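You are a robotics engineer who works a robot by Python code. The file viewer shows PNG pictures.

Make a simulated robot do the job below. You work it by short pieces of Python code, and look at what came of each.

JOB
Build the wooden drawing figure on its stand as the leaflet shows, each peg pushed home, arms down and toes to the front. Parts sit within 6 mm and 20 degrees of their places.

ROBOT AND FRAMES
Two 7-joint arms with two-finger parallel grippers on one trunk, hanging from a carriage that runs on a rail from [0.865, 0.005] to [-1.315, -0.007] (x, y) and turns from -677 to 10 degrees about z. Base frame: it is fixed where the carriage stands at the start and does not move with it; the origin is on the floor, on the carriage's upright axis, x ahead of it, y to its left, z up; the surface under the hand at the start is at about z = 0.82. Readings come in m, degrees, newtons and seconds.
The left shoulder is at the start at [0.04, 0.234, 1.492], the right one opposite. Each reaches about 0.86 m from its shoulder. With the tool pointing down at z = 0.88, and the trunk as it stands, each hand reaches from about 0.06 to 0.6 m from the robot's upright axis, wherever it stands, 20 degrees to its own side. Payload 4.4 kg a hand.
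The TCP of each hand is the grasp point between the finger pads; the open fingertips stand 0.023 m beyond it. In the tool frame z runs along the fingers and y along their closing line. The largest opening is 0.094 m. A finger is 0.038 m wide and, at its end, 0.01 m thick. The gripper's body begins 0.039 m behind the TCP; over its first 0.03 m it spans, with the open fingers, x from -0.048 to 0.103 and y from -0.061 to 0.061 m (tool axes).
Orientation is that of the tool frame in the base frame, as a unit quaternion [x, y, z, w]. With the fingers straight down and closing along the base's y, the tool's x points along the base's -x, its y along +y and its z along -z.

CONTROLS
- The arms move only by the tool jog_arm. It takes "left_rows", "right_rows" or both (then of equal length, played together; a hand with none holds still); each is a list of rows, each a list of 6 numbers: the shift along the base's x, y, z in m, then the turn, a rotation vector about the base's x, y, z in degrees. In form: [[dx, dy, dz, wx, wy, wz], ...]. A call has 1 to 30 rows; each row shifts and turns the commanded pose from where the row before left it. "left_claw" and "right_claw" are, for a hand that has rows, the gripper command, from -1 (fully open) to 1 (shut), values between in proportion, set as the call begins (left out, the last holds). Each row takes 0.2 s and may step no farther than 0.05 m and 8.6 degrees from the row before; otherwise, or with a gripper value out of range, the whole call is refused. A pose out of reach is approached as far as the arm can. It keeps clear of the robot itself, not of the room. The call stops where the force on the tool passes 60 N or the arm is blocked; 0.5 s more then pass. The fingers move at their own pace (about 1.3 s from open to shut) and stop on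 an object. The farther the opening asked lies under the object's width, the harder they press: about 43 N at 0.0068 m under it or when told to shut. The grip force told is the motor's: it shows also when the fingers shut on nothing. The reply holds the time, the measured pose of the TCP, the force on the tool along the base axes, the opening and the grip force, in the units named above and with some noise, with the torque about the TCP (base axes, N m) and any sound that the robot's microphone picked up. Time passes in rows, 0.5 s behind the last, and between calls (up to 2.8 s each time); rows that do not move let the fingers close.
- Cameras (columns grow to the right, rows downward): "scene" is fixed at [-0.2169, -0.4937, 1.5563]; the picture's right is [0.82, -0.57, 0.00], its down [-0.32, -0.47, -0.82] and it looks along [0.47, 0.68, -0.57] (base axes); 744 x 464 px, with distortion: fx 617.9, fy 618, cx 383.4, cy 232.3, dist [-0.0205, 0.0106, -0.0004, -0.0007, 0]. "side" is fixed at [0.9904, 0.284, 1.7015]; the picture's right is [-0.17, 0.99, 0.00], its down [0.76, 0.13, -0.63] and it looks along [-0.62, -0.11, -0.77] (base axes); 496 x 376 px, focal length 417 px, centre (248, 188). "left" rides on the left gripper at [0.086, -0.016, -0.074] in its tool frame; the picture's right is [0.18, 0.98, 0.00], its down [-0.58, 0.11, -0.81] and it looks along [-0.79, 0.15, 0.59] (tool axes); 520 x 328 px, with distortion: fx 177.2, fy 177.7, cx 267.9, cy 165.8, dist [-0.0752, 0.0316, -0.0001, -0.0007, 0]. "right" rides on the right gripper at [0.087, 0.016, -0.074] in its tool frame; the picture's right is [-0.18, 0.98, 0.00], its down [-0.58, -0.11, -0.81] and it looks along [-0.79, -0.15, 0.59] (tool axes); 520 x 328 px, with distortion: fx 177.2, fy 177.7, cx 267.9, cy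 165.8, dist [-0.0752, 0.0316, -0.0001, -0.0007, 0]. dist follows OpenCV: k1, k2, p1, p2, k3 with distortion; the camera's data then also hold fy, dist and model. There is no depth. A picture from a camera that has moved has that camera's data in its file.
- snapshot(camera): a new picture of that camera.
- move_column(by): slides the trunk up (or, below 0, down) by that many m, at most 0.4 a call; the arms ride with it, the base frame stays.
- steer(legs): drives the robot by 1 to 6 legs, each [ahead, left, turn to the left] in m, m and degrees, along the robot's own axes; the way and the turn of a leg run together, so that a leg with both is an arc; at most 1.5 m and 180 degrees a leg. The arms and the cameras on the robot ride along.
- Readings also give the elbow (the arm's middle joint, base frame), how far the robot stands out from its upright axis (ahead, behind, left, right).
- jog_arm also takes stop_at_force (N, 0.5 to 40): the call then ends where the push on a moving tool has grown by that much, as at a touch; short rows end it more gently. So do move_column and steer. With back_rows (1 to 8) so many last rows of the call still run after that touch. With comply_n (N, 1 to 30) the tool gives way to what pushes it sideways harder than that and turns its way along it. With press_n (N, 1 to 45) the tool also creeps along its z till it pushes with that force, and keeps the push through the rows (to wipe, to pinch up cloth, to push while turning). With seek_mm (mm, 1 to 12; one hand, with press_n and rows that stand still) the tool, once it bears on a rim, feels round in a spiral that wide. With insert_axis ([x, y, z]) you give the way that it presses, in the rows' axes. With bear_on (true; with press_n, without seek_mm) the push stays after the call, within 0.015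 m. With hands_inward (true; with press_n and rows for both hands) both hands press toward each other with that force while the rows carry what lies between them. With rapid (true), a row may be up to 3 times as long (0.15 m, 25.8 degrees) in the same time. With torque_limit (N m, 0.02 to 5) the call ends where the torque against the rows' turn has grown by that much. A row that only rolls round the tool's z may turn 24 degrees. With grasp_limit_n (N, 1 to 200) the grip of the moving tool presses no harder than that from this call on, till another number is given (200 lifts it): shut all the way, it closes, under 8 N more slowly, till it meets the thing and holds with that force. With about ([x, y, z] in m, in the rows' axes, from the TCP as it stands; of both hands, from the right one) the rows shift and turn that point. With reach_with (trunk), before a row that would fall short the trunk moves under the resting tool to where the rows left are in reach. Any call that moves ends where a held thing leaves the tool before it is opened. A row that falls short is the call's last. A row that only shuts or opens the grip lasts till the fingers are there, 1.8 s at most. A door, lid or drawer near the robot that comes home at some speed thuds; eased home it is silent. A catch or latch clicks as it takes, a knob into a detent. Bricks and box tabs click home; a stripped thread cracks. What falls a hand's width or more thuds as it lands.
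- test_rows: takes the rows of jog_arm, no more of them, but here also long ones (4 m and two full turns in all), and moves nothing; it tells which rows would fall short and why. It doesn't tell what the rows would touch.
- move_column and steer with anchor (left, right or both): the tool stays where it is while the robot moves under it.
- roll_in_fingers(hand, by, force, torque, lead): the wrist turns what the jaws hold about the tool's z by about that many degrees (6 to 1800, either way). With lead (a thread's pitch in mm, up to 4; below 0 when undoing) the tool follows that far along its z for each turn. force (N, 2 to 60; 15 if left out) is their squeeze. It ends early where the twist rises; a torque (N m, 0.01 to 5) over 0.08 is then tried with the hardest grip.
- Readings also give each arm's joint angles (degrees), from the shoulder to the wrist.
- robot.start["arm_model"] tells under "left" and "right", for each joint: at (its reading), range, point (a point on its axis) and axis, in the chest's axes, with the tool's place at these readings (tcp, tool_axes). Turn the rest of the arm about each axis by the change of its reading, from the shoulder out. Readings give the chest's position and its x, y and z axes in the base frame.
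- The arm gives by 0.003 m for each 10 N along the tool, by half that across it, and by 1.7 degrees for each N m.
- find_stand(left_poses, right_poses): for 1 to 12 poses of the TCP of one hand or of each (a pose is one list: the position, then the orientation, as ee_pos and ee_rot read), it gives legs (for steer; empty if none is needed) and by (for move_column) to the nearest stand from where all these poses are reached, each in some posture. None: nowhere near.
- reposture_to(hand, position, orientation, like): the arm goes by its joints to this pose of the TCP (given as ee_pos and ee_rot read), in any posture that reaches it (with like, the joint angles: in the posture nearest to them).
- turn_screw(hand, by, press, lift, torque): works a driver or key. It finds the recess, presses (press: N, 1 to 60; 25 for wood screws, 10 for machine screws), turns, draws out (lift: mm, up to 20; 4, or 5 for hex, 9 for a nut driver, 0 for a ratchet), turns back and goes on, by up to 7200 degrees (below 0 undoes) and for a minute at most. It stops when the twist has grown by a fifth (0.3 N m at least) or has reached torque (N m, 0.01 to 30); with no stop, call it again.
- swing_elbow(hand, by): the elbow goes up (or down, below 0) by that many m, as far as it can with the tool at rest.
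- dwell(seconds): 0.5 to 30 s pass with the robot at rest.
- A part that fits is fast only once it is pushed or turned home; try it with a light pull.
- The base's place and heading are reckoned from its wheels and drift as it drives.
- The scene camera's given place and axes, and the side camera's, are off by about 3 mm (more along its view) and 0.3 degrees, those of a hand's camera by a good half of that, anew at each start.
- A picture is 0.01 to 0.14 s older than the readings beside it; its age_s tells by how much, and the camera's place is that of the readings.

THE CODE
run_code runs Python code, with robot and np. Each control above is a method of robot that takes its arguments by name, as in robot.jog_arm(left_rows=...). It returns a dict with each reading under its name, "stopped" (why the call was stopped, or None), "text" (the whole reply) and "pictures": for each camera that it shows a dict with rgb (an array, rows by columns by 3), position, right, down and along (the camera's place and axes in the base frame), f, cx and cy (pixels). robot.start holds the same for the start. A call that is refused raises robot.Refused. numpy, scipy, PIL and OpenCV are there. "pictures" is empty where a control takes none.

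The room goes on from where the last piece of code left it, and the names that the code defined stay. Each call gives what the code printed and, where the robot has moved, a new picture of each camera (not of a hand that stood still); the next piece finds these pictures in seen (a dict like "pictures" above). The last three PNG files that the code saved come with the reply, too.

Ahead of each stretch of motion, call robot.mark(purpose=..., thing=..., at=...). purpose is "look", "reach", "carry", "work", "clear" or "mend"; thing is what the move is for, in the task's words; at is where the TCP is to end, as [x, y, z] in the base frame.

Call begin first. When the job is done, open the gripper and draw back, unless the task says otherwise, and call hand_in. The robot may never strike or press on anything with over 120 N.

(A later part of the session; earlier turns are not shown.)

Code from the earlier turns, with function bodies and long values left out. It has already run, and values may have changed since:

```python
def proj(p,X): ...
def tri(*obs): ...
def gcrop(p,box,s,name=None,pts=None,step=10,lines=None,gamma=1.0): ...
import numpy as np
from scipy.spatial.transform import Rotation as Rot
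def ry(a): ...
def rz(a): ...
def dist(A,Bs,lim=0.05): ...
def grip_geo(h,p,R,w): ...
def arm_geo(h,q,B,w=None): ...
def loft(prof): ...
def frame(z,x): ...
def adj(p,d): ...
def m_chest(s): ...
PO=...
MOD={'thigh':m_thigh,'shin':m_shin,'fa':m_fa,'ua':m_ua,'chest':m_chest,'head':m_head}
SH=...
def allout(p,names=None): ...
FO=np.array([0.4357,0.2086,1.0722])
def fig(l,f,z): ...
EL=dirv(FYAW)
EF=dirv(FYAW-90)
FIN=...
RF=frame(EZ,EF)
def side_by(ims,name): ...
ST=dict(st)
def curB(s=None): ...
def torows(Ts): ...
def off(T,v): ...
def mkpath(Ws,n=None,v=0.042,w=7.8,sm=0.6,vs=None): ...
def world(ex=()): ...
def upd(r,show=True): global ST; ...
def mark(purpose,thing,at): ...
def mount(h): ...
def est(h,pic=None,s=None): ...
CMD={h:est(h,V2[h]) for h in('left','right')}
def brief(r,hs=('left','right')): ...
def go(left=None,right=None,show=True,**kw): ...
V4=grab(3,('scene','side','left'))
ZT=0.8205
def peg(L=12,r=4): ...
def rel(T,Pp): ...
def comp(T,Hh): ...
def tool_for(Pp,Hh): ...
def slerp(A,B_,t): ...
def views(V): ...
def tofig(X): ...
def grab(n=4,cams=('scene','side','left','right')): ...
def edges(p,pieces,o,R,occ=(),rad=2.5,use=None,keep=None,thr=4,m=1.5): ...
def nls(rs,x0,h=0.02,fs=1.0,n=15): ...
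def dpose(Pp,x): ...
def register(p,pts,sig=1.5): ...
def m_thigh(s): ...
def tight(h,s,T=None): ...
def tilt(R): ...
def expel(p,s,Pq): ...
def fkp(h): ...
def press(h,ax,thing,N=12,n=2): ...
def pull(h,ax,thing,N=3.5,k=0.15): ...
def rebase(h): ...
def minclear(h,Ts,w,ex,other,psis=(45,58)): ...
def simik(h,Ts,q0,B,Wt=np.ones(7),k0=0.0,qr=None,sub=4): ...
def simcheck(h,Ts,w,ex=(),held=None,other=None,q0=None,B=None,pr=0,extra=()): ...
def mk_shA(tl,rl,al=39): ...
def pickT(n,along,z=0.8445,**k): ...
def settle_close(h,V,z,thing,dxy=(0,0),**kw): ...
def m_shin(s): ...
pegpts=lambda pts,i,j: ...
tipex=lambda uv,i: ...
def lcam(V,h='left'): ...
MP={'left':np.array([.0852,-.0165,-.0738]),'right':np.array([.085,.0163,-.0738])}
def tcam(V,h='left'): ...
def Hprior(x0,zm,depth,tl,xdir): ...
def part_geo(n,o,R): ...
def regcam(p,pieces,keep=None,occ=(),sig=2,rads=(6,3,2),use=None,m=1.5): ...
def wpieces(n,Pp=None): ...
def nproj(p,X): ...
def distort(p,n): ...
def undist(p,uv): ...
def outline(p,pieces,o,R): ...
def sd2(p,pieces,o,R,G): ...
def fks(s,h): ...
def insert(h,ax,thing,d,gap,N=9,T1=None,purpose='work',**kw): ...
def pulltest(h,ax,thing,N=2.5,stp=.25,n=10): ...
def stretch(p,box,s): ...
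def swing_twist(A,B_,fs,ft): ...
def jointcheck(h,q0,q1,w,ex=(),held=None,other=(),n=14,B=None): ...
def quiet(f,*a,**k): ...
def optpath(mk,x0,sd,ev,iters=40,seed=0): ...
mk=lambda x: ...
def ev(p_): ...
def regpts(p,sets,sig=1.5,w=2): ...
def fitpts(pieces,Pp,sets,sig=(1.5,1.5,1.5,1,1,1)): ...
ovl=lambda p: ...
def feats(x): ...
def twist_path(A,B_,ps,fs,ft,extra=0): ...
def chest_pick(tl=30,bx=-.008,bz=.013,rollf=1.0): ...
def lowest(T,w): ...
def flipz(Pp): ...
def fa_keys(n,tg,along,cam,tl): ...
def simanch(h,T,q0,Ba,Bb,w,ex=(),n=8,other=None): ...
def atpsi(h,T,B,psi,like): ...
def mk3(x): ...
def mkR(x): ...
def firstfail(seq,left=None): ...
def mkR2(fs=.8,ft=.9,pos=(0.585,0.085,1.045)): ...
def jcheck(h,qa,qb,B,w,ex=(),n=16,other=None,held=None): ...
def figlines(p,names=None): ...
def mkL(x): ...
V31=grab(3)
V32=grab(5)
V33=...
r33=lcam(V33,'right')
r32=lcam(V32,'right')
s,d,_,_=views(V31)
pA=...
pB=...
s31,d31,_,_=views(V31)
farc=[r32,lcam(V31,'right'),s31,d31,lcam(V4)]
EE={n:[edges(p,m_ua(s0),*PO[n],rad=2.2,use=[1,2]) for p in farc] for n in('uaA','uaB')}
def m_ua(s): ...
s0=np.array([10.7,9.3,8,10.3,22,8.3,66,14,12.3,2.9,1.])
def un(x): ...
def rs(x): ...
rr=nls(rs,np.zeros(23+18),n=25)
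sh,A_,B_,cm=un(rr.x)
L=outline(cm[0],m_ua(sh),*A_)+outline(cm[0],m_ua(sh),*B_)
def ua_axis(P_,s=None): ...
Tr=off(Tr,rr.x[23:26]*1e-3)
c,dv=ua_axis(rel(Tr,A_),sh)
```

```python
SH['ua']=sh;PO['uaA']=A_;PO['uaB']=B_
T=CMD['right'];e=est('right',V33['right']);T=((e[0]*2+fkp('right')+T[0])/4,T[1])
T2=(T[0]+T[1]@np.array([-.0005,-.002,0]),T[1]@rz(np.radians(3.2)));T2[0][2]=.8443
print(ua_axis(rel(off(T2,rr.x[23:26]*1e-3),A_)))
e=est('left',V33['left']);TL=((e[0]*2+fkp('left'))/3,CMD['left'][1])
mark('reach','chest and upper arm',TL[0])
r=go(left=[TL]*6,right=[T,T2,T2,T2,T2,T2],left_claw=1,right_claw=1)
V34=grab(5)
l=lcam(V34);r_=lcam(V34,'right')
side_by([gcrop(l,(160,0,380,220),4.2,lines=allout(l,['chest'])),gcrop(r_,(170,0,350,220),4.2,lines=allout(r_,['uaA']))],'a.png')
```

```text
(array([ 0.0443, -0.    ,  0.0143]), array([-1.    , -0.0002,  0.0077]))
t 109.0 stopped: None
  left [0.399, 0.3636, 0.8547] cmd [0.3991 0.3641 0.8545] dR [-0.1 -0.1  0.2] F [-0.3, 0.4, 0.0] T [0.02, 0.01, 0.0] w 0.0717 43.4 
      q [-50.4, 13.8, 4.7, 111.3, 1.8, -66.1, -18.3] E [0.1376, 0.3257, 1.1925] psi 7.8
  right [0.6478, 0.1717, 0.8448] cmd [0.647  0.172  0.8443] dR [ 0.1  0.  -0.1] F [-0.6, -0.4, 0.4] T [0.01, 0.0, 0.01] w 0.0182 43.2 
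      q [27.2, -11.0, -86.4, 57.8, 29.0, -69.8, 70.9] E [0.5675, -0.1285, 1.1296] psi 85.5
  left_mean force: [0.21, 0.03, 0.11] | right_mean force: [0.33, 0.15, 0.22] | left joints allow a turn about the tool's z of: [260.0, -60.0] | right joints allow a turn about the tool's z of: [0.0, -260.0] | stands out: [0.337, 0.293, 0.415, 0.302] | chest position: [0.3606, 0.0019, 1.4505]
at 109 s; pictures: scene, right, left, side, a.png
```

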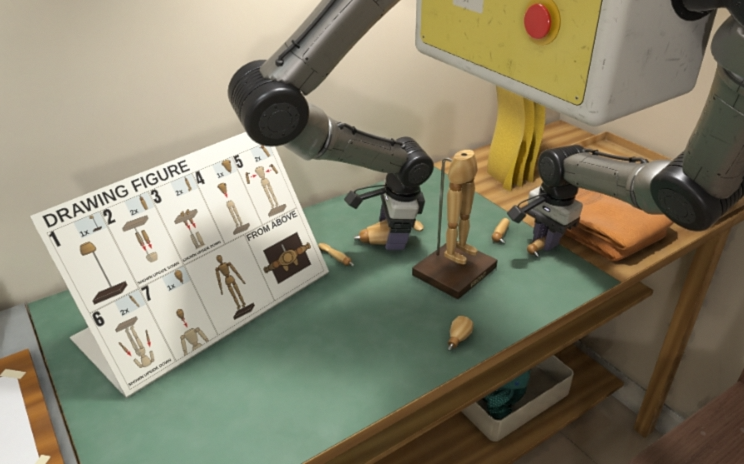

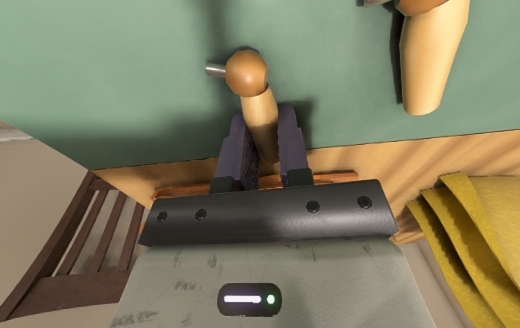

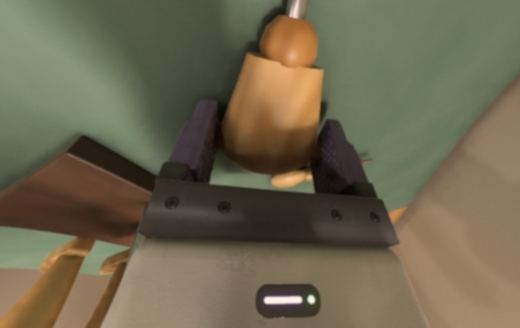

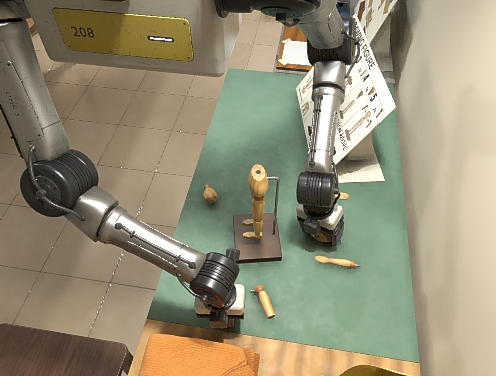

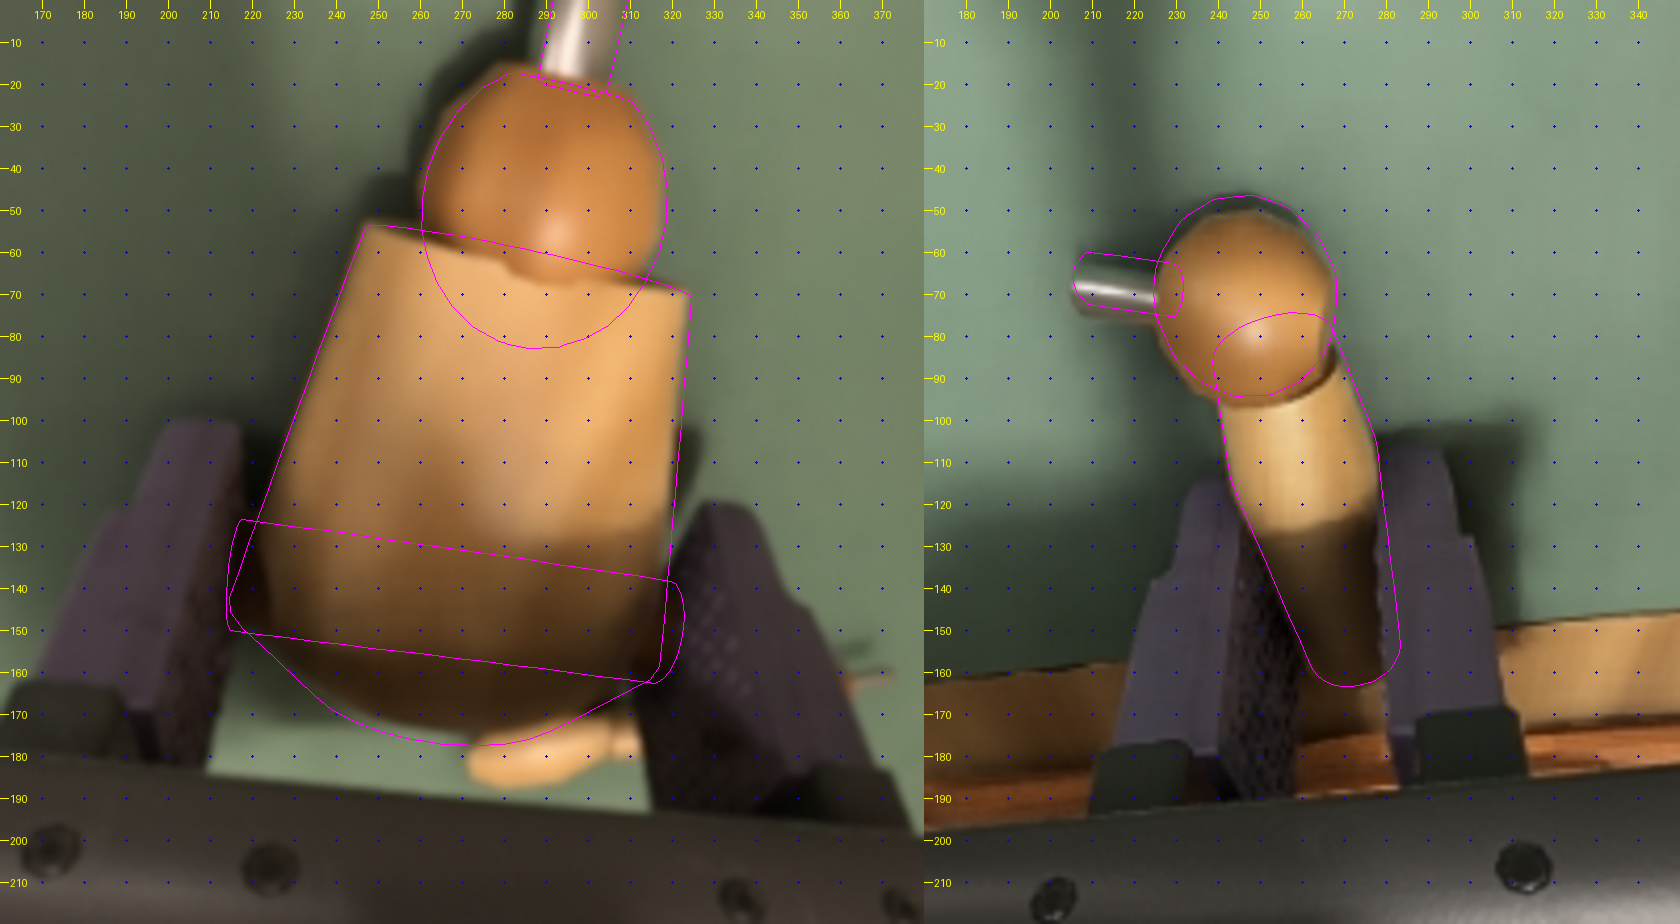

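```python
TLp=est('left',V34['left']);Hc=rel(TLp,PO['chest']);TRp=off(est('right',V34['right']),[-.001,0,0]);HA=rel(TRp,PO['uaA'])
B2=curB();up=1.625-B2[2];m=9
for t in np.linspace(0.1,1,10):
    Bt=(B2[0],B2[1],B2[2]+up*t,B2[3]);T=off(TLp,[0,0,up*t]);T_=off(TRp,[0,0,up*t])
    a=dist(grip_geo('left',*T,.072)+arm_geo('left',ST['left_joint angles'],Bt)+part_geo('chest',*comp(T,Hc)),world(('chest','uaA')),.1)
    b=dist(grip_geo('right',*T_,.02)+arm_geo('right',ST['right_joint angles'],Bt),world(('chest','uaA')),.1);m=min(m,a[0],b[0])
print(m,a,b)
if m>.015:
    mark('carry','chest',tool_for(FIN['chest'],Hc)[0])
    r=upd(robot.move_column(by=float(up)),False)
    V35=grab(5)
    for h in('left','right'): CMD[h]=off(CMD[h],[.001,0,up]);print(h,CMD[h][0],est(h,V35[h])[0],fkp(h))
    brief(r)
    side_by([gcrop(tcam(V35),(200,0,350,200),5,lines=outline(tcam(V35),m_chest(SH['chest']),*Hc),gamma=.7),gcrop(tcam(V35,'right'),(190,30,310,180),6.6,lines=outline(tcam(V35,'right'),m_ua(SH['ua']),*HA),gamma=.7)],'a.png')
```

```text
0.0325 (0.0486, 'body', 'rod') (0.0743, 'cam', 'pelvis')
left [0.4001 0.3641 1.029 ] [0.3996 0.3646 1.0282] [0.3986 0.3646 1.0281]
right [0.648  0.172  1.0188] [0.647  0.1717 1.0182] [0.6485 0.173  1.0193]
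t 111.7 stopped: None
  left [0.3993, 0.3651, 1.0284] cmd [0.4001 0.3641 1.029 ] dR [-0.1 -0.2  0.1] F [0.0, -0.1, -1.0] T [-0.04, -0.03, -0.01] w 0.0717 43.5 
      q [-50.5, 13.7, 4.9, 111.4, 1.8, -66.1, -18.5] E [0.1371, 0.3251, 1.3658] psi 7.7
  right [0.6473, 0.1721, 1.0187] cmd [0.648  0.172  1.0188] dR [ 0.1  0.  -0.1] F [-0.5, 0.1, -0.1] T [0.02, 0.02, -0.05] w 0.0182 42.9 
      q [27.5, -11.1, -86.7, 57.8, 29.3, -69.7, 71.1] E [0.5703, -0.1306, 1.304] psi 85.9
  stands out: [0.338, 0.293, 0.416, 0.302] | chest position: [0.3612, 0.0018, 1.6239]
at 112 s; pictures: scene, right, left, side, a.png
```

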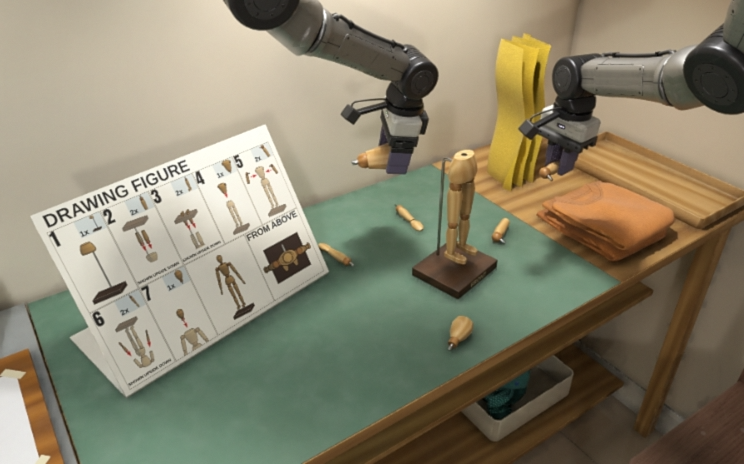

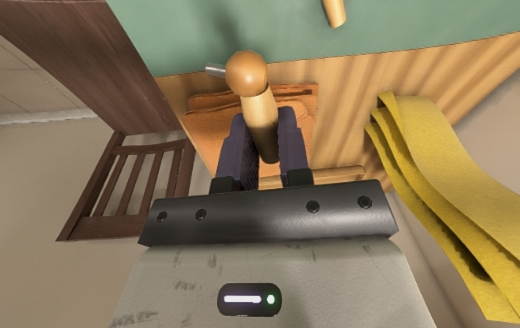

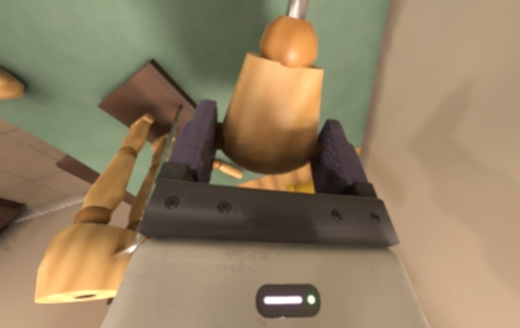

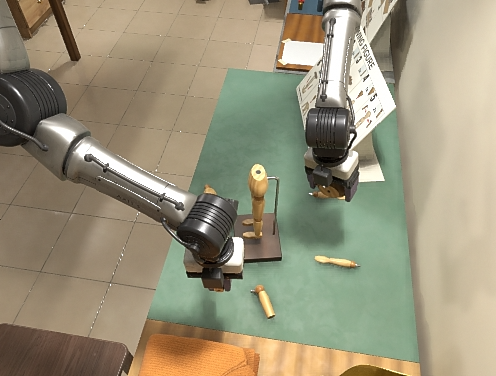

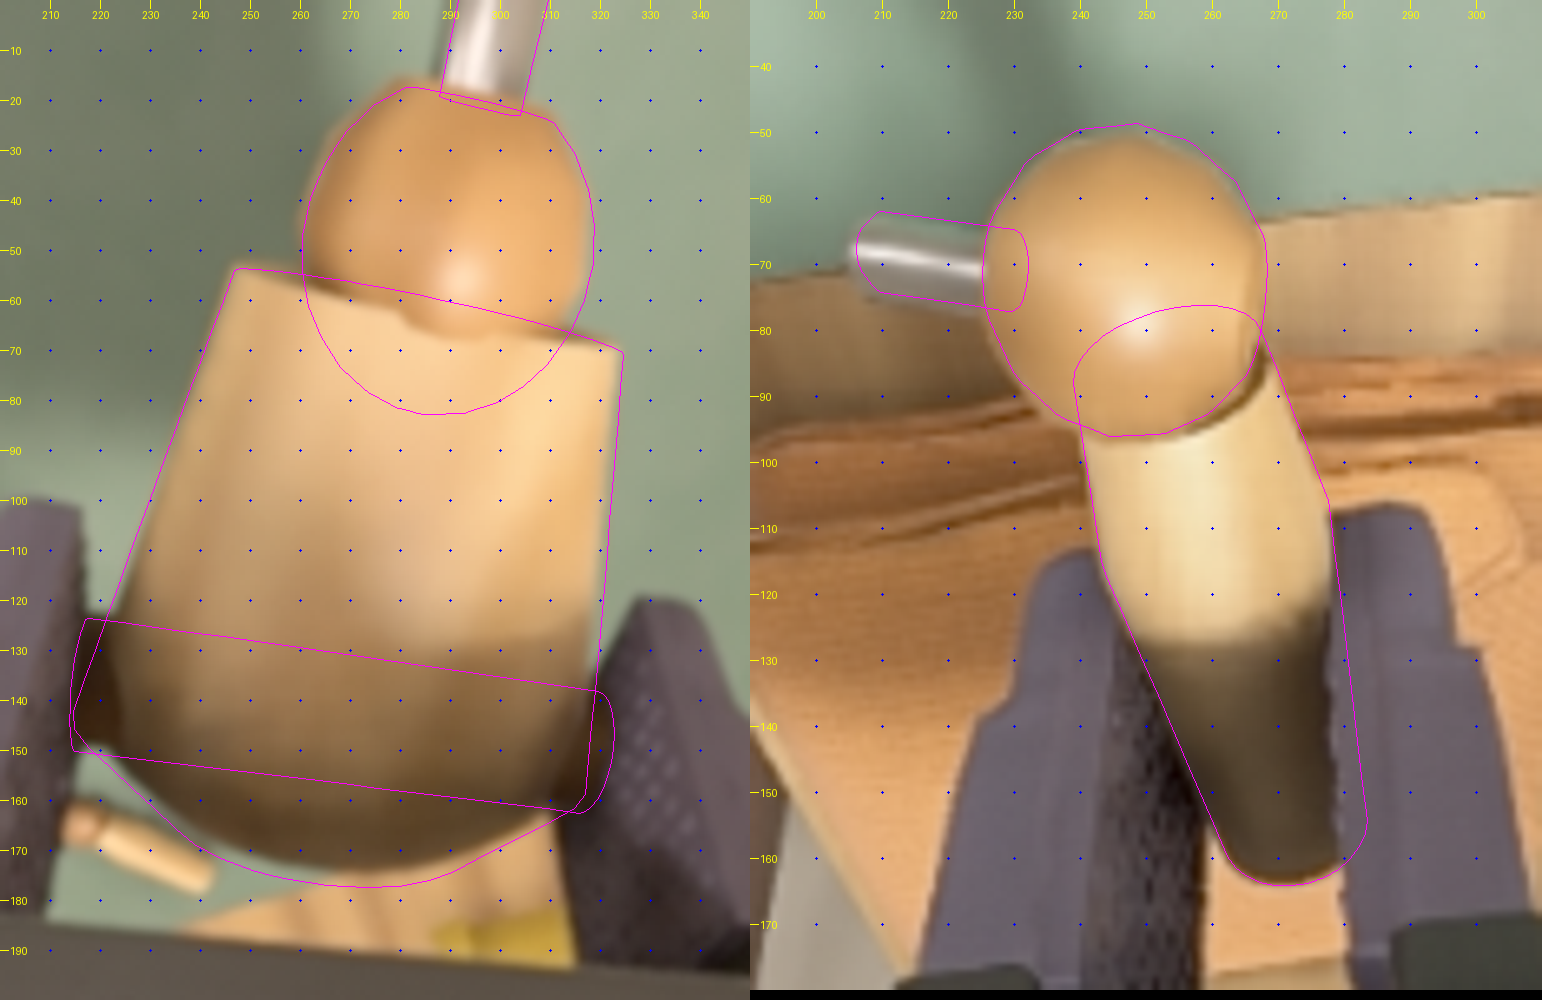

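```python
print(Hc[0],Hc[1].T);print(HA[0],HA[1].T)
zc_=Hc[1][:,2].copy();zc_[1]=0;Hc=(np.array([Hc[0][0]+.0005,0,Hc[0][2]]),frame(zc_,np.cross([0,np.sign(Hc[1][1,1]),0],zc_)));print(Hc[0],Hc[1].T)
SH['chest']=np.array([15.1,13.1,18.3,13.5,21.3,70,19.4,33.5,87,15.4,27,69.5,36.7,8.5])
for h in('left','right'): CMD[h]=((CMD[h][0]+2*est(h,V35[h])[0]+fkp(h))/4,CMD[h][1])
B3=curB()
Tci=off(tool_for(FIN['chest'],Hc),[.0007,.0007,0]);Tpre=off(Tci,[0,0,.0175]);Tl=CMD['left']
def mk3(x,n=None):
    Ra=Rot.from_rotvec(np.radians(x[3:6])).as_matrix()@slerp(Tl[1],Tci[1],.5)
    return mkpath([Tl,(np.array([.41,.31,1.12])+x[:3]*1e-3,Ra),(Tpre[0]+[-.005,.022,.012],slerp(Ra,Tci[1],.92)),off(Tpre,[0,0,.006]),Tpre],vs=[.042,.042,.022,.008],n=n)
TAi=tool_for(FIN['uaL'],HA);print(tofig(TAi[0]),TAi[1].T)
Tsb=off(TAi,EL*.028+EF*.012+[0,0,-.035])
pl=mk3(np.array([0,-5,0,-8,18,0.]));n=len(pl)-1
pr_=mkpath([CMD['right'],(Tsb[0]+EL*.03+EF*.008+[0,0,-.005],slerp(CMD['right'][1],Tsb[1],.9)),Tsb],n=n)
qr,_=simcheck('right',pr_,.019,ex=('uaA','chest'),held=('uaA',HA))
og=[arm_geo('right',q,B3)+grip_geo('right',*T,.019)+part_geo('uaA',*comp(T,HA)) for q,T in zip(qr,pr_)]
ql,_=simcheck('left',pl,.072,ex=('chest','uaA'),held=('chest',Hc),other=og,pr=2)
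print('at release',dist(grip_geo('left',*Tci,.084)+part_geo('chest',*FIN['chest']),og[-1]))
print(robot.test_rows(left_rows=torows(pl),right_rows=torows(pr_))['text'])
def vcam(h,T,V):
    q=dict(V[h]);q['position']=T[0]+T[1]@MP[h];q['right'],q['down'],q['along']=(T[1]@mount(h)[1]).T;return q
ims=[]
for h,T in(('right',Tsb),('left',Tpre)):
    c=vcam(h,T,V35);print(tofig(c['position']));ims.append(gcrop(c,(0,0,520,328),1.7,step=0,lines=figlines(c)+outline(c,m_chest(SH['chest']),*comp(Tpre,Hc))))
side_by(ims,'a.png')
```

```text
[0.0631 0.0014 0.0306] [[ 0.2563 -0.0019 -0.9666]
 [-0.0023  1.     -0.0026]
 [ 0.9666  0.0029  0.2563]]
[ 0.0467 -0.0106  0.0168] [[-0.9808 -0.1849  0.0622]
 [-0.0089 -0.2758 -0.9612]
 [ 0.1949 -0.9432  0.2689]]
[0.0636 0.     0.0306] [[ 0.2563  0.     -0.9666]
 [-0.      1.      0.    ]
 [ 0.9666  0.      0.2563]]
[60.0863 13.6603 28.1715] [[-0.1913 -0.0383  0.9808]
 [ 0.8489  0.4951  0.1849]
 [-0.4927  0.868  -0.0622]]
right n 17 step 0.015 6.6 err 0.0014 maxdq 4 minmargin 12 min|q6| 66 qend [  3  -9 -48  52  93 -69  50] psi 42 
    grip (0.0335, 'tip', 'pelvis', 17) arm (0.1, None, None, 0) part (0.0418, 'uaA peg', 'pelvis', 17) other (0.1, None, None, 0)
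left n 17 step 0.017 7.6 err 0.0009 maxdq 11 minmargin 4 min|q6| 50 qend [ -55   26    3  112  109  -64 -120] psi 19 
    grip (0.0433, 'tip', 'rod', 4) arm (0.0581, 'elbow', 'wall', 8) part (0.0052, 'chest peg', 'pelvis', 17) other (0.0253, 'tip', 'uaA peg', 17)
[[ -50   14    5  111    2  -66  -18]
 [ -53   17    5  115   12  -65  -23]
 [ -57   24    5  119   32  -61  -30]
 [ -59   31    5  120   52  -56  -40]
 [ -61   35    5  120   70  -53  -55]
 [ -62   34    5  119   85  -50  -77]
 [ -61   32    6  117   99  -54  -98]
 [ -59   28    6  115  108  -61 -114]
 [ -55   26    3  112  109  -64 -120]]
at release (0.0093, 'tip', 'uaA peg')
every row is in reach
[106.7386  91.3377  84.1424]
[ -15.6519 -106.9978   23.3996]
at 112 s; pictures: scene, side, a.png
```

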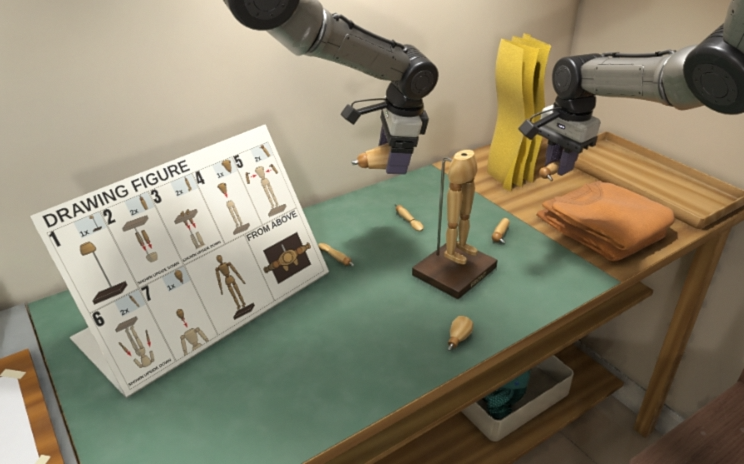

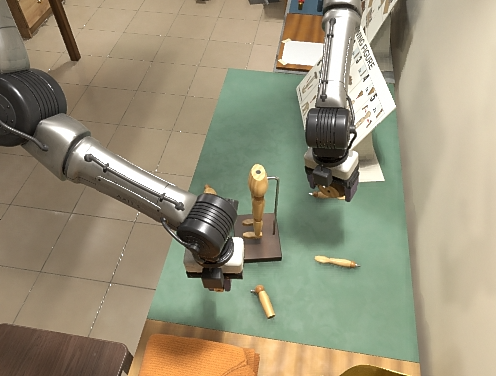

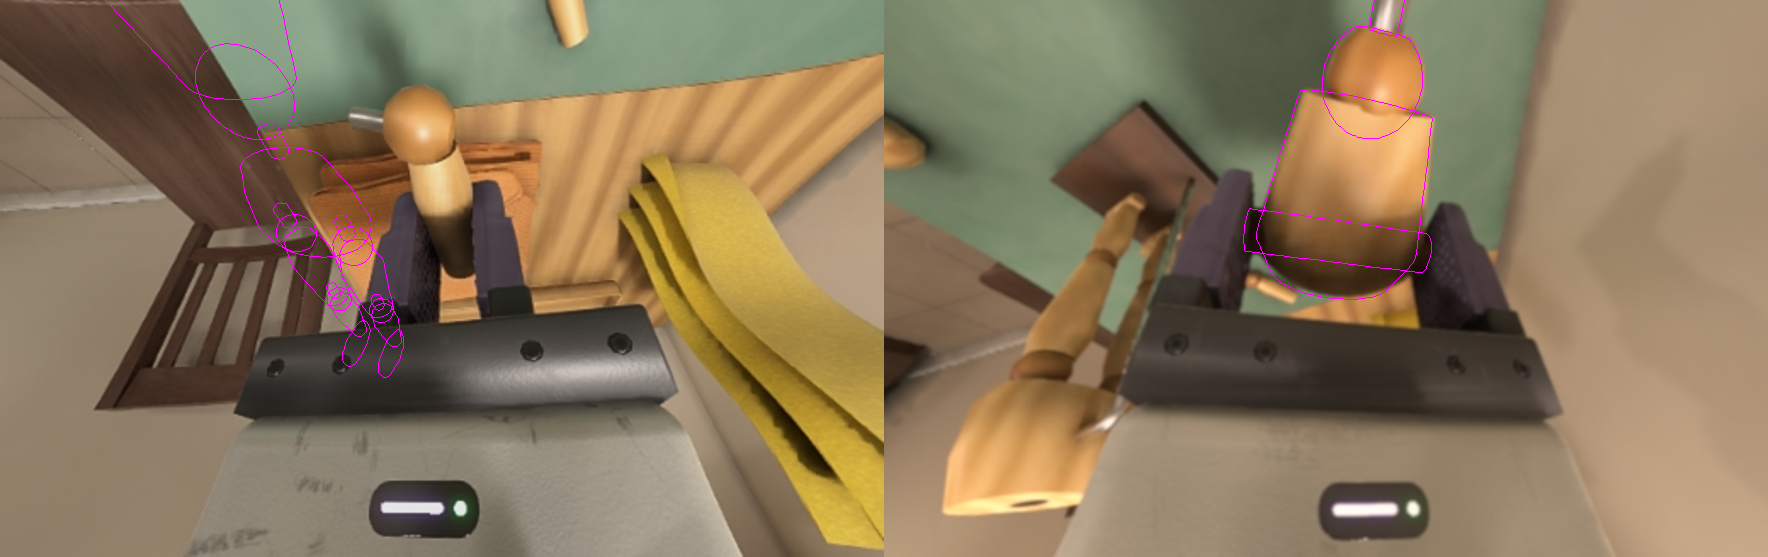

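```python
Tsb=off(TAi,EL*.036+EF*.012+[0,0,-.038])
for x in ([20,-5,-10,-8,18,0],[35,-5,-20,-8,18,0],[40,-10,-30,-8,18,0],[30,0,-35,-8,22,0],[45,-10,-15,-8,15,0]):
    pl=mk3(np.array(x,float));print(x);ql,_=simcheck('left',pl[:-2],.072,ex=('chest','uaA'),held=('chest',Hc),other=og[-1]);print(np.round(ql[:,0]))
    print([dist(part_geo('chest',*comp(T,Hc)),world(('chest','uaA')))[0] for T in pl[6:]])
```

```text
[20, -5, -10, -8, 18, 0]
left n 15 step 0.016 7.6 err 0.0009 maxdq 11 minmargin 6 min|q6| 52 qend [ -56   26    5  114  108  -64 -118] psi 18 
    grip (0.0338, 'tip', 'rod', 5) arm (0.0639, 'elbow', 'wall', 8) part (0.0122, 'chest peg', 'pelvis', 15) other (0.0349, 'tip', 'uaA peg', 15)
[-50. -51. -52. -54. -55. -56. -56. -56. -57. -58. -59. -60. -60. -59. -58. -56.]
[0.0411, 0.0443, 0.0432, 0.0396, 0.034, 0.0281, 0.0244, 0.0224, 0.0154, 0.0122, 0.0074, 0.0052]
[35, -5, -20, -8, 18, 0]
left n 15 step 0.016 7.6 err 0.0009 maxdq 11 minmargin 7 min|q6| 53 qend [ -56   25    6  114  108  -65 -117] psi 17 
    grip (0.0272, 'tip', 'rod', 5) arm (0.0687, 'elbow', 'wall', 8) part (0.0122, 'chest peg', 'pelvis', 15) other (0.0348, 'tip', 'uaA peg', 15)
[-50. -51. -52. -53. -53. -54. -54. -53. -54. -56. -57. -58. -58. -59. -58. -56.]
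[0.0359, 0.0372, 0.0377, 0.0333, 0.0278, 0.0226, 0.02, 0.02, 0.0147, 0.0122, 0.0074, 0.0052]
[40, -10, -30, -8, 18, 0]
left n 15 step 0.016 7.6 err 0.0009 maxdq 11 minmargin 8 min|q6| 53 qend [ -56   25    6  114  108  -65 -117] psi 17 
    grip (0.0213, 'tip', 'rod', 5) arm (0.0735, 'elbow', 'wall', 8) part (0.0122, 'chest peg', 'pelvis', 15) other (0.0348, 'tip', 'uaA peg', 15)
[-50. -51. -51. -52. -52. -52. -52. -51. -52. -54. -56. -57. -58. -58. -58. -56.]
[0.0291, 0.0284, 0.0283, 0.026, 0.0214, 0.0171, 0.0162, 0.018, 0.0141, 0.0122, 0.0074, 0.0052]
[30, 0, -35, -8, 22, 0]
left n 15 step 0.016 7.8 err 0.0009 maxdq 10 minmargin 8 min|q6| 57 qend [ -56   23    7  114  106  -67 -117] psi 14 
    grip (0.0273, 'tip', 'rod', 5) arm (0.0762, 'elbow', 'wall', 8) part (0.0123, 'chest peg', 'pelvis', 15) other (0.0351, 'tip', 'uaA peg', 15)
[-50. -51. -51. -52. -52. -52. -52. -51. -52. -54. -56. -57. -58. -58. -58. -56.]
[0.0343, 0.0321, 0.0332, 0.0308, 0.0266, 0.0209, 0.0204, 0.0181, 0.015, 0.0123, 0.0075, 0.0052]
[45, -10, -15, -8, 15, 0]
left n 15 step 0.017 7.6 err 0.0009 maxdq 11 minmargin 7 min|q6| 51 qend [ -56   26    5  114  109  -64 -118] psi 18 
    grip (0.025, 'tip', 'rod', 5) arm (0.0654, 'elbow', 'wall', 9) part (0.0121, 'chest peg', 'pelvis', 15) other (0.0346, 'tip', 'uaA peg', 15)
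[-50. -51. -52. -53. -53. -54. -54. -53. -54. -55. -57. -58. -58. -59. -58. -56.]
[0.0352, 0.0371, 0.0364, 0.0317, 0.0254, 0.0218, 0.0181, 0.0208, 0.0142, 0.0121, 0.0073, 0.0052]
at 112 s; pictures: none, as the robot has not moved
```

```python
pl=mk3(np.array([33,-2,-25,-8,20,0.]));n=len(pl)-1
pr_=mkpath([CMD['right'],(Tsb[0]+EL*.03+EF*.008+[0,0,-.005],slerp(CMD['right'][1],Tsb[1],.9)),Tsb],n=n)
qr,c1=simcheck('right',pr_,.019,ex=('uaA','chest'),held=('uaA',HA))
og=[arm_geo('right',q,B3)+grip_geo('right',*T,.019)+part_geo('uaA',*comp(T,HA)) for q,T in zip(qr,pr_)]
ql,c2=simcheck('left',pl,.072,ex=('chest','uaA'),held=('chest',Hc),other=og)
t=robot.test_rows(left_rows=torows(pl),right_rows=torows(pr_))['text'];print(t)
if t.startswith('every') and c2>.004:
    mark('carry','chest',Tci[0])
    r=go(left=pl,right=pr_)
    V36=grab(6)
    for h in('left','right'): print(h,CMD[h][0],est(h,V36[h])[0],fkp(h))
    s,d,_,_=views(V36);r_=lcam(V36,'right');Pn=comp(est('left',V36['left']),Hc);print(tofig(Pn[0]),tilt(Pn[1]))
    def around(p,X,rad,size=600,**k):
        u,v=proj(p,X)[0];return gcrop(p,(u-rad,v-rad,u+rad,v+rad),size/(2*rad),**k)
    hole=lambda o,R,r=4.5:[o+(np.cos(t)*R[:,0]+np.sin(t)*R[:,1])*r*1e-3 for t in np.linspace(0,2*np.pi,25)]
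    LL=lambda p:figlines(p)+outline(p,m_chest(SH['chest']),*Pn)+[proj(p,np.array(hole(FO,RF)))]
    side_by([around(p,fig(0,0,12),rd,lines=LL(p),step=5) for p,rd in((s,22),(d,20),(r_,40))],'a.png')
    side_by([around(p,fig(0,0,12),rd,step=5,gamma=.8) for p,rd in((s,22),(d,20),(r_,40))],'b.png')
```

```text
right n 17 step 0.015 6.6 err 0.0014 maxdq 5 minmargin 12 min|q6| 66 qend [  4 -10 -47  50  93 -70  49] psi 41 
    grip (0.0406, 'tip', 'pelvis', 17) arm (0.1, None, None, 0) part (0.0451, 'uaA peg', 'pelvis', 17) other (0.1, None, None, 0)
left n 17 step 0.015 7.7 err 0.0009 maxdq 10 minmargin 8 min|q6| 56 qend [ -55   23    5  112  107  -67 -119] psi 15 
    grip (0.0278, 'tip', 'rod', 5) arm (0.072, 'elbow', 'wall', 8) part (0.0052, 'chest peg', 'pelvis', 17) other (0.0308, 'tip', 'uaA peg', 17)
every row is in reach
t 115.5 stopped: None
  left [0.4323, 0.2215, 1.1586] cmd [0.4332 0.2222 1.159 ] dR [0.3 0.  0. ] F [-0.2, -0.3, -0.5] T [-0.01, 0.02, -0.02] w 0.0717 42.9 
      q [-54.6, 23.8, 4.2, 111.9, 107.5, -65.6, -119.5] E [0.1411, 0.3897, 1.4003] psi 16.5
  right [0.5341, 0.2082, 1.064] cmd [0.5351 0.2069 1.0624] dR [0.2 0.  0.3] F [0.7, -0.7, 0.2] T [0.0, 0.03, -0.04] w 0.0182 42.9 
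      q [6.4, -8.8, -53.7, 49.2, 99.9, -66.9, 48.0] E [0.4608, -0.1504, 1.2646] psi 49.1
  left joints allow a turn about the tool's z of: [50.0, -330.0] | right joints allow a turn about the tool's z of: [120.0, -90.0] | stands out: [0.32, 0.299, 0.454, 0.3] | chest position: [0.3602, 0.0024, 1.6249]
left [0.4332 0.2222 1.159 ] [0.4335 0.2211 1.1592] [0.4325 0.2222 1.1584]
right [0.5351 0.2069 1.0624] [0.5348 0.209  1.065 ] [0.5346 0.2084 1.064 ]
[ 0.8901  0.3145 17.6313] [ 0.0069 -0.2901]
at 116 s; pictures: scene, right, left, side, a.png, b.png
```

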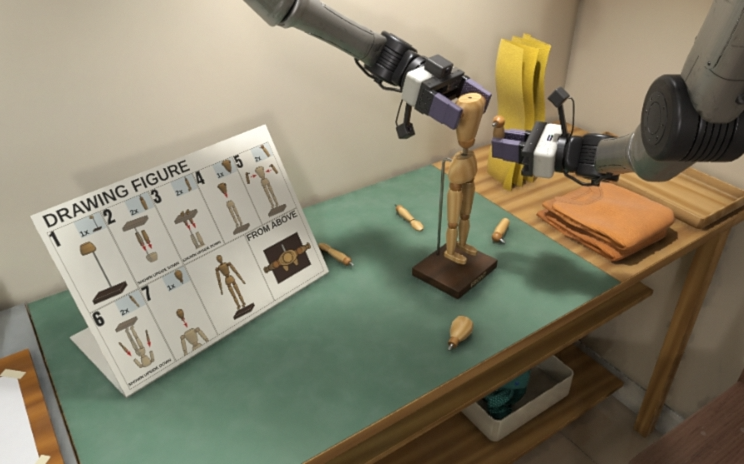

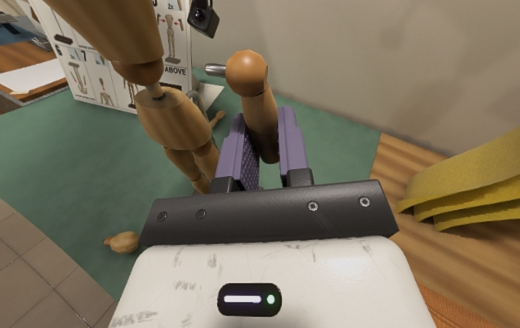

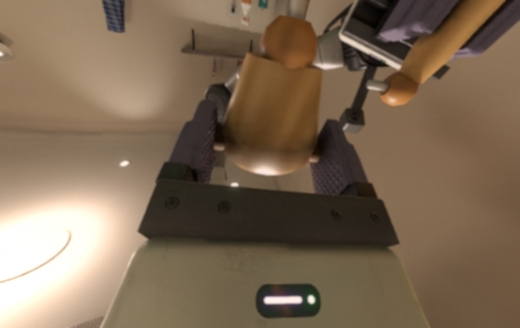

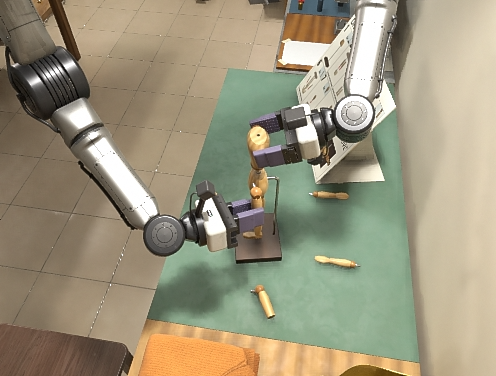

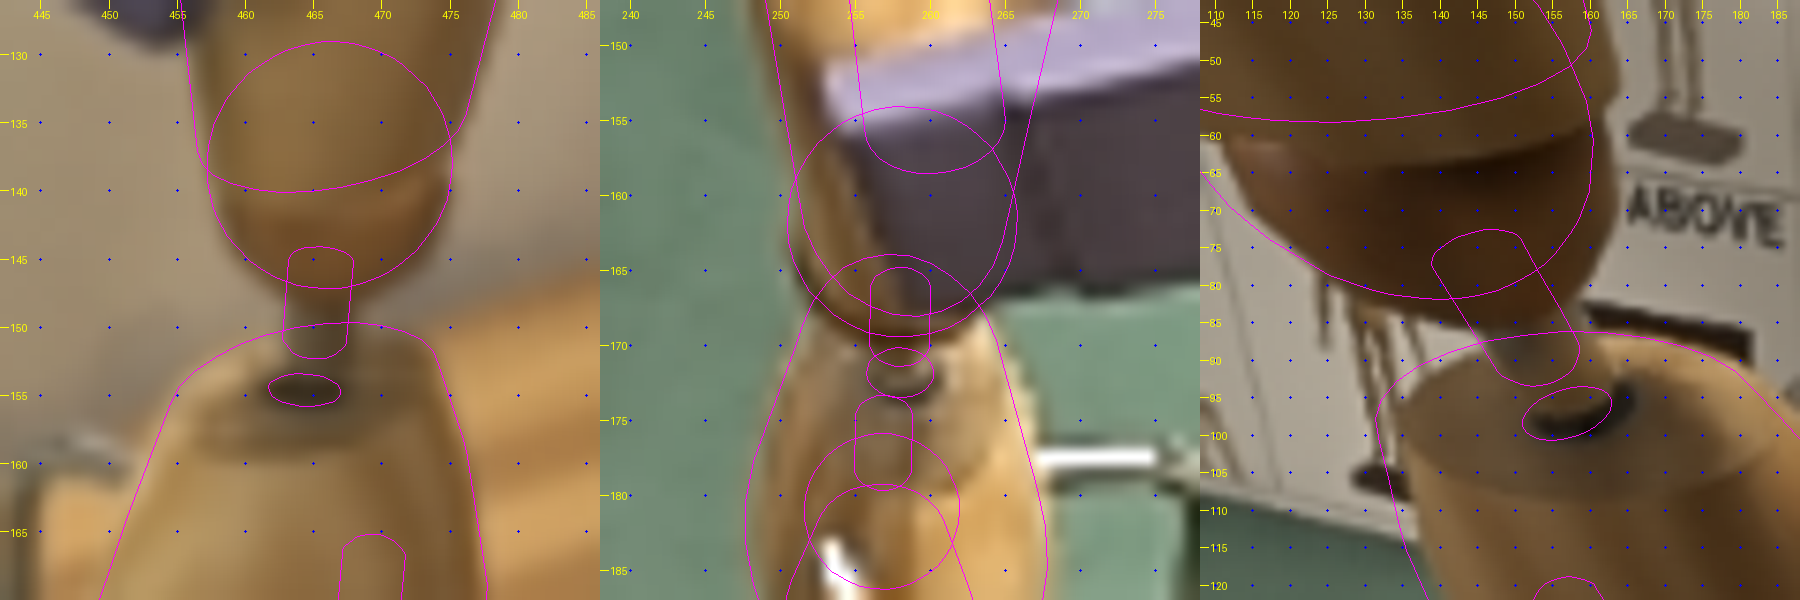

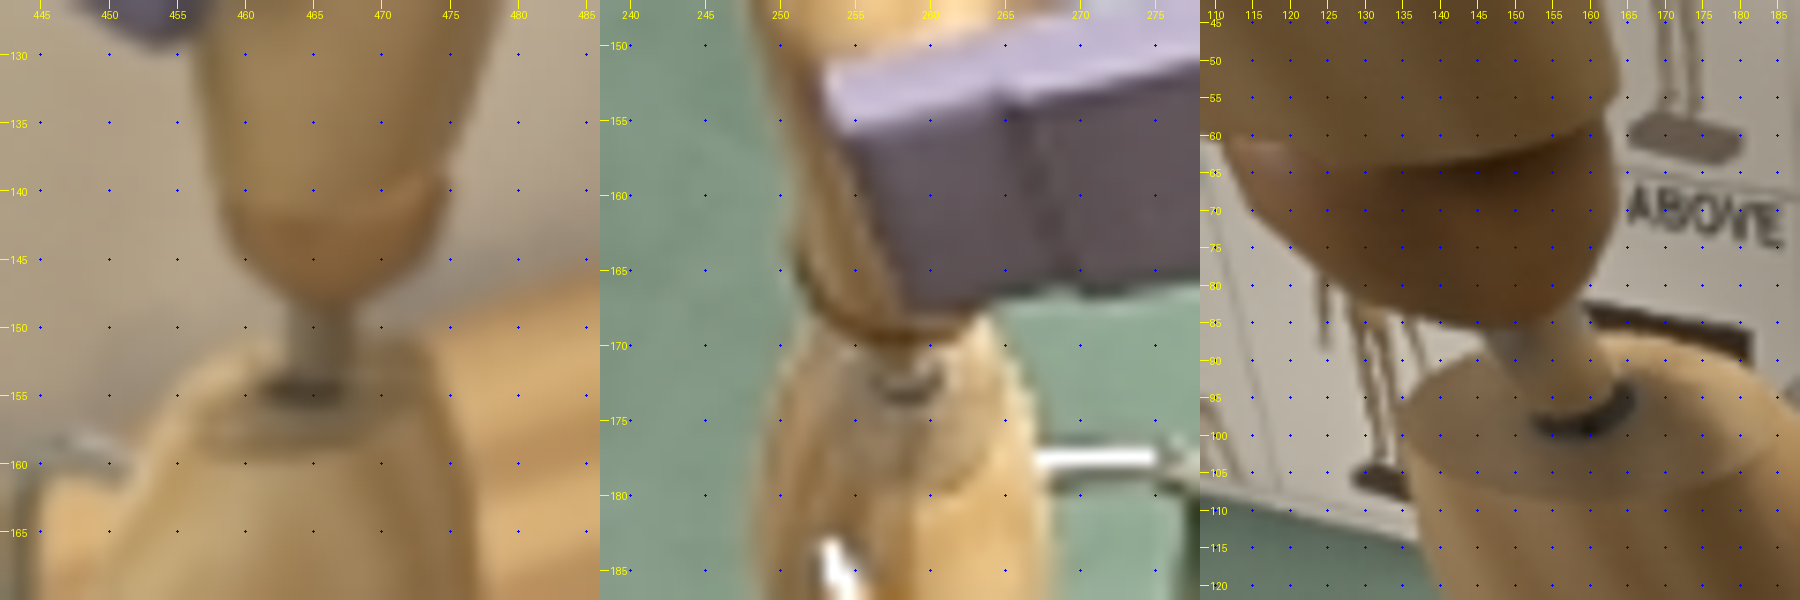

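```python
side_by([around(p,fig(0,0,5),rd,step=st,gamma=.55,size=620) for p,rd,st in((s,11,2),(d,10,2),(r_,20,5))],'a.png')
def blob(p,uv,rad=4):
    I=p['rgb'].mean(2);u0,v0=uv
    for it in range(3):
        ys,xs=np.mgrid[int(v0-rad-1):int(v0+rad+2),int(u0-rad-1):int(u0+rad+2)];m=(xs+.5-u0)**2+(ys+.5-v0)**2<rad**2
        P=I[ys,xs];w=np.clip(np.percentile(P[m],80)-P,0,None)*m;w=np.clip(w-.15*w.max(),0,None);u0,v0=(w*(xs+.5)).sum()/w.sum(),(w*(ys+.5)).sum()/w.sum()
    return np.array([u0,v0])
s35,d35,_,_=views(V35);hs=blob(s35,(464.3,154.7),3.5);hd=blob(d35,(258.4,172.3),3.8);print(hs,hd,tofig(tri((s35,hs),(d35,hd))[0]))
sR=register(s,[(FO,hs)]);dR=register(d,[(FO,hd)]);rR=register(r_,[(FO,(159,96.3))])
pc=m_chest(SH['chest'])
Pf=fitpts(pc,Pn,[(rR,[(146.3,88.5),(149.7,94.5),(159,83.5),(163,91),(157.5,97)],3),(sR,[(462.8,151),(468.1,151),(465.2,153.6),(458.3,141),(474.8,141)],3),(dR,[(258.2,172.5),(256.2,170.5),(260.2,170.5)],2)],sig=(3,3,3,.3,.3,.3))
print(tofig(Pf[0]),tofig(Pf[0]+Pf[1][:,2]*.0123))
nk=[blob(s,proj(s,Pf[0]-Pf[1][:,2]*.087)[0],3),blob(d,proj(d,Pf[0]-Pf[1][:,2]*.087)[0],3)];print(nk,tofig(tri((sR,nk[0]),(dR,nk[1]))[0]))
side_by([around(p,fig(0,0,60),rd,step=10,gamma=.7,lines=outline(p,pc,*Pf)) for p,rd in((sR,42),(dR,36))]+[gcrop(rR,(20,0,200,140),4.2,lines=outline(rR,pc,*Pf),gamma=.6)],'b.png')
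```

```text
[464.1915 154.5824] [258.3961 172.1182] [ 0.5017 -0.6965 -0.3446]
reg [ 0.1645 -0.1716 -0.027 ] [0.016  0.0033]
reg [-0.2397 -0.7154  0.2946] [-0.0535 -0.0374]
reg [-0.6473 -1.4271  0.007 ] [-0.0401  0.0228]
res [ 4.   4.8  2.4  2.1  0.4  1.5  0.2 -0.6 -1.7 -2.  -0.8 -0.7 -0.3]
[ 1.6313  1.3345 14.7891] [1.633  1.273  2.4892]
[array([470.0667,  97.7563]), array([258.4568, 135.1469])] [  0.886   1.87  102.832]
at 116 s; pictures: a.png, b.png
```

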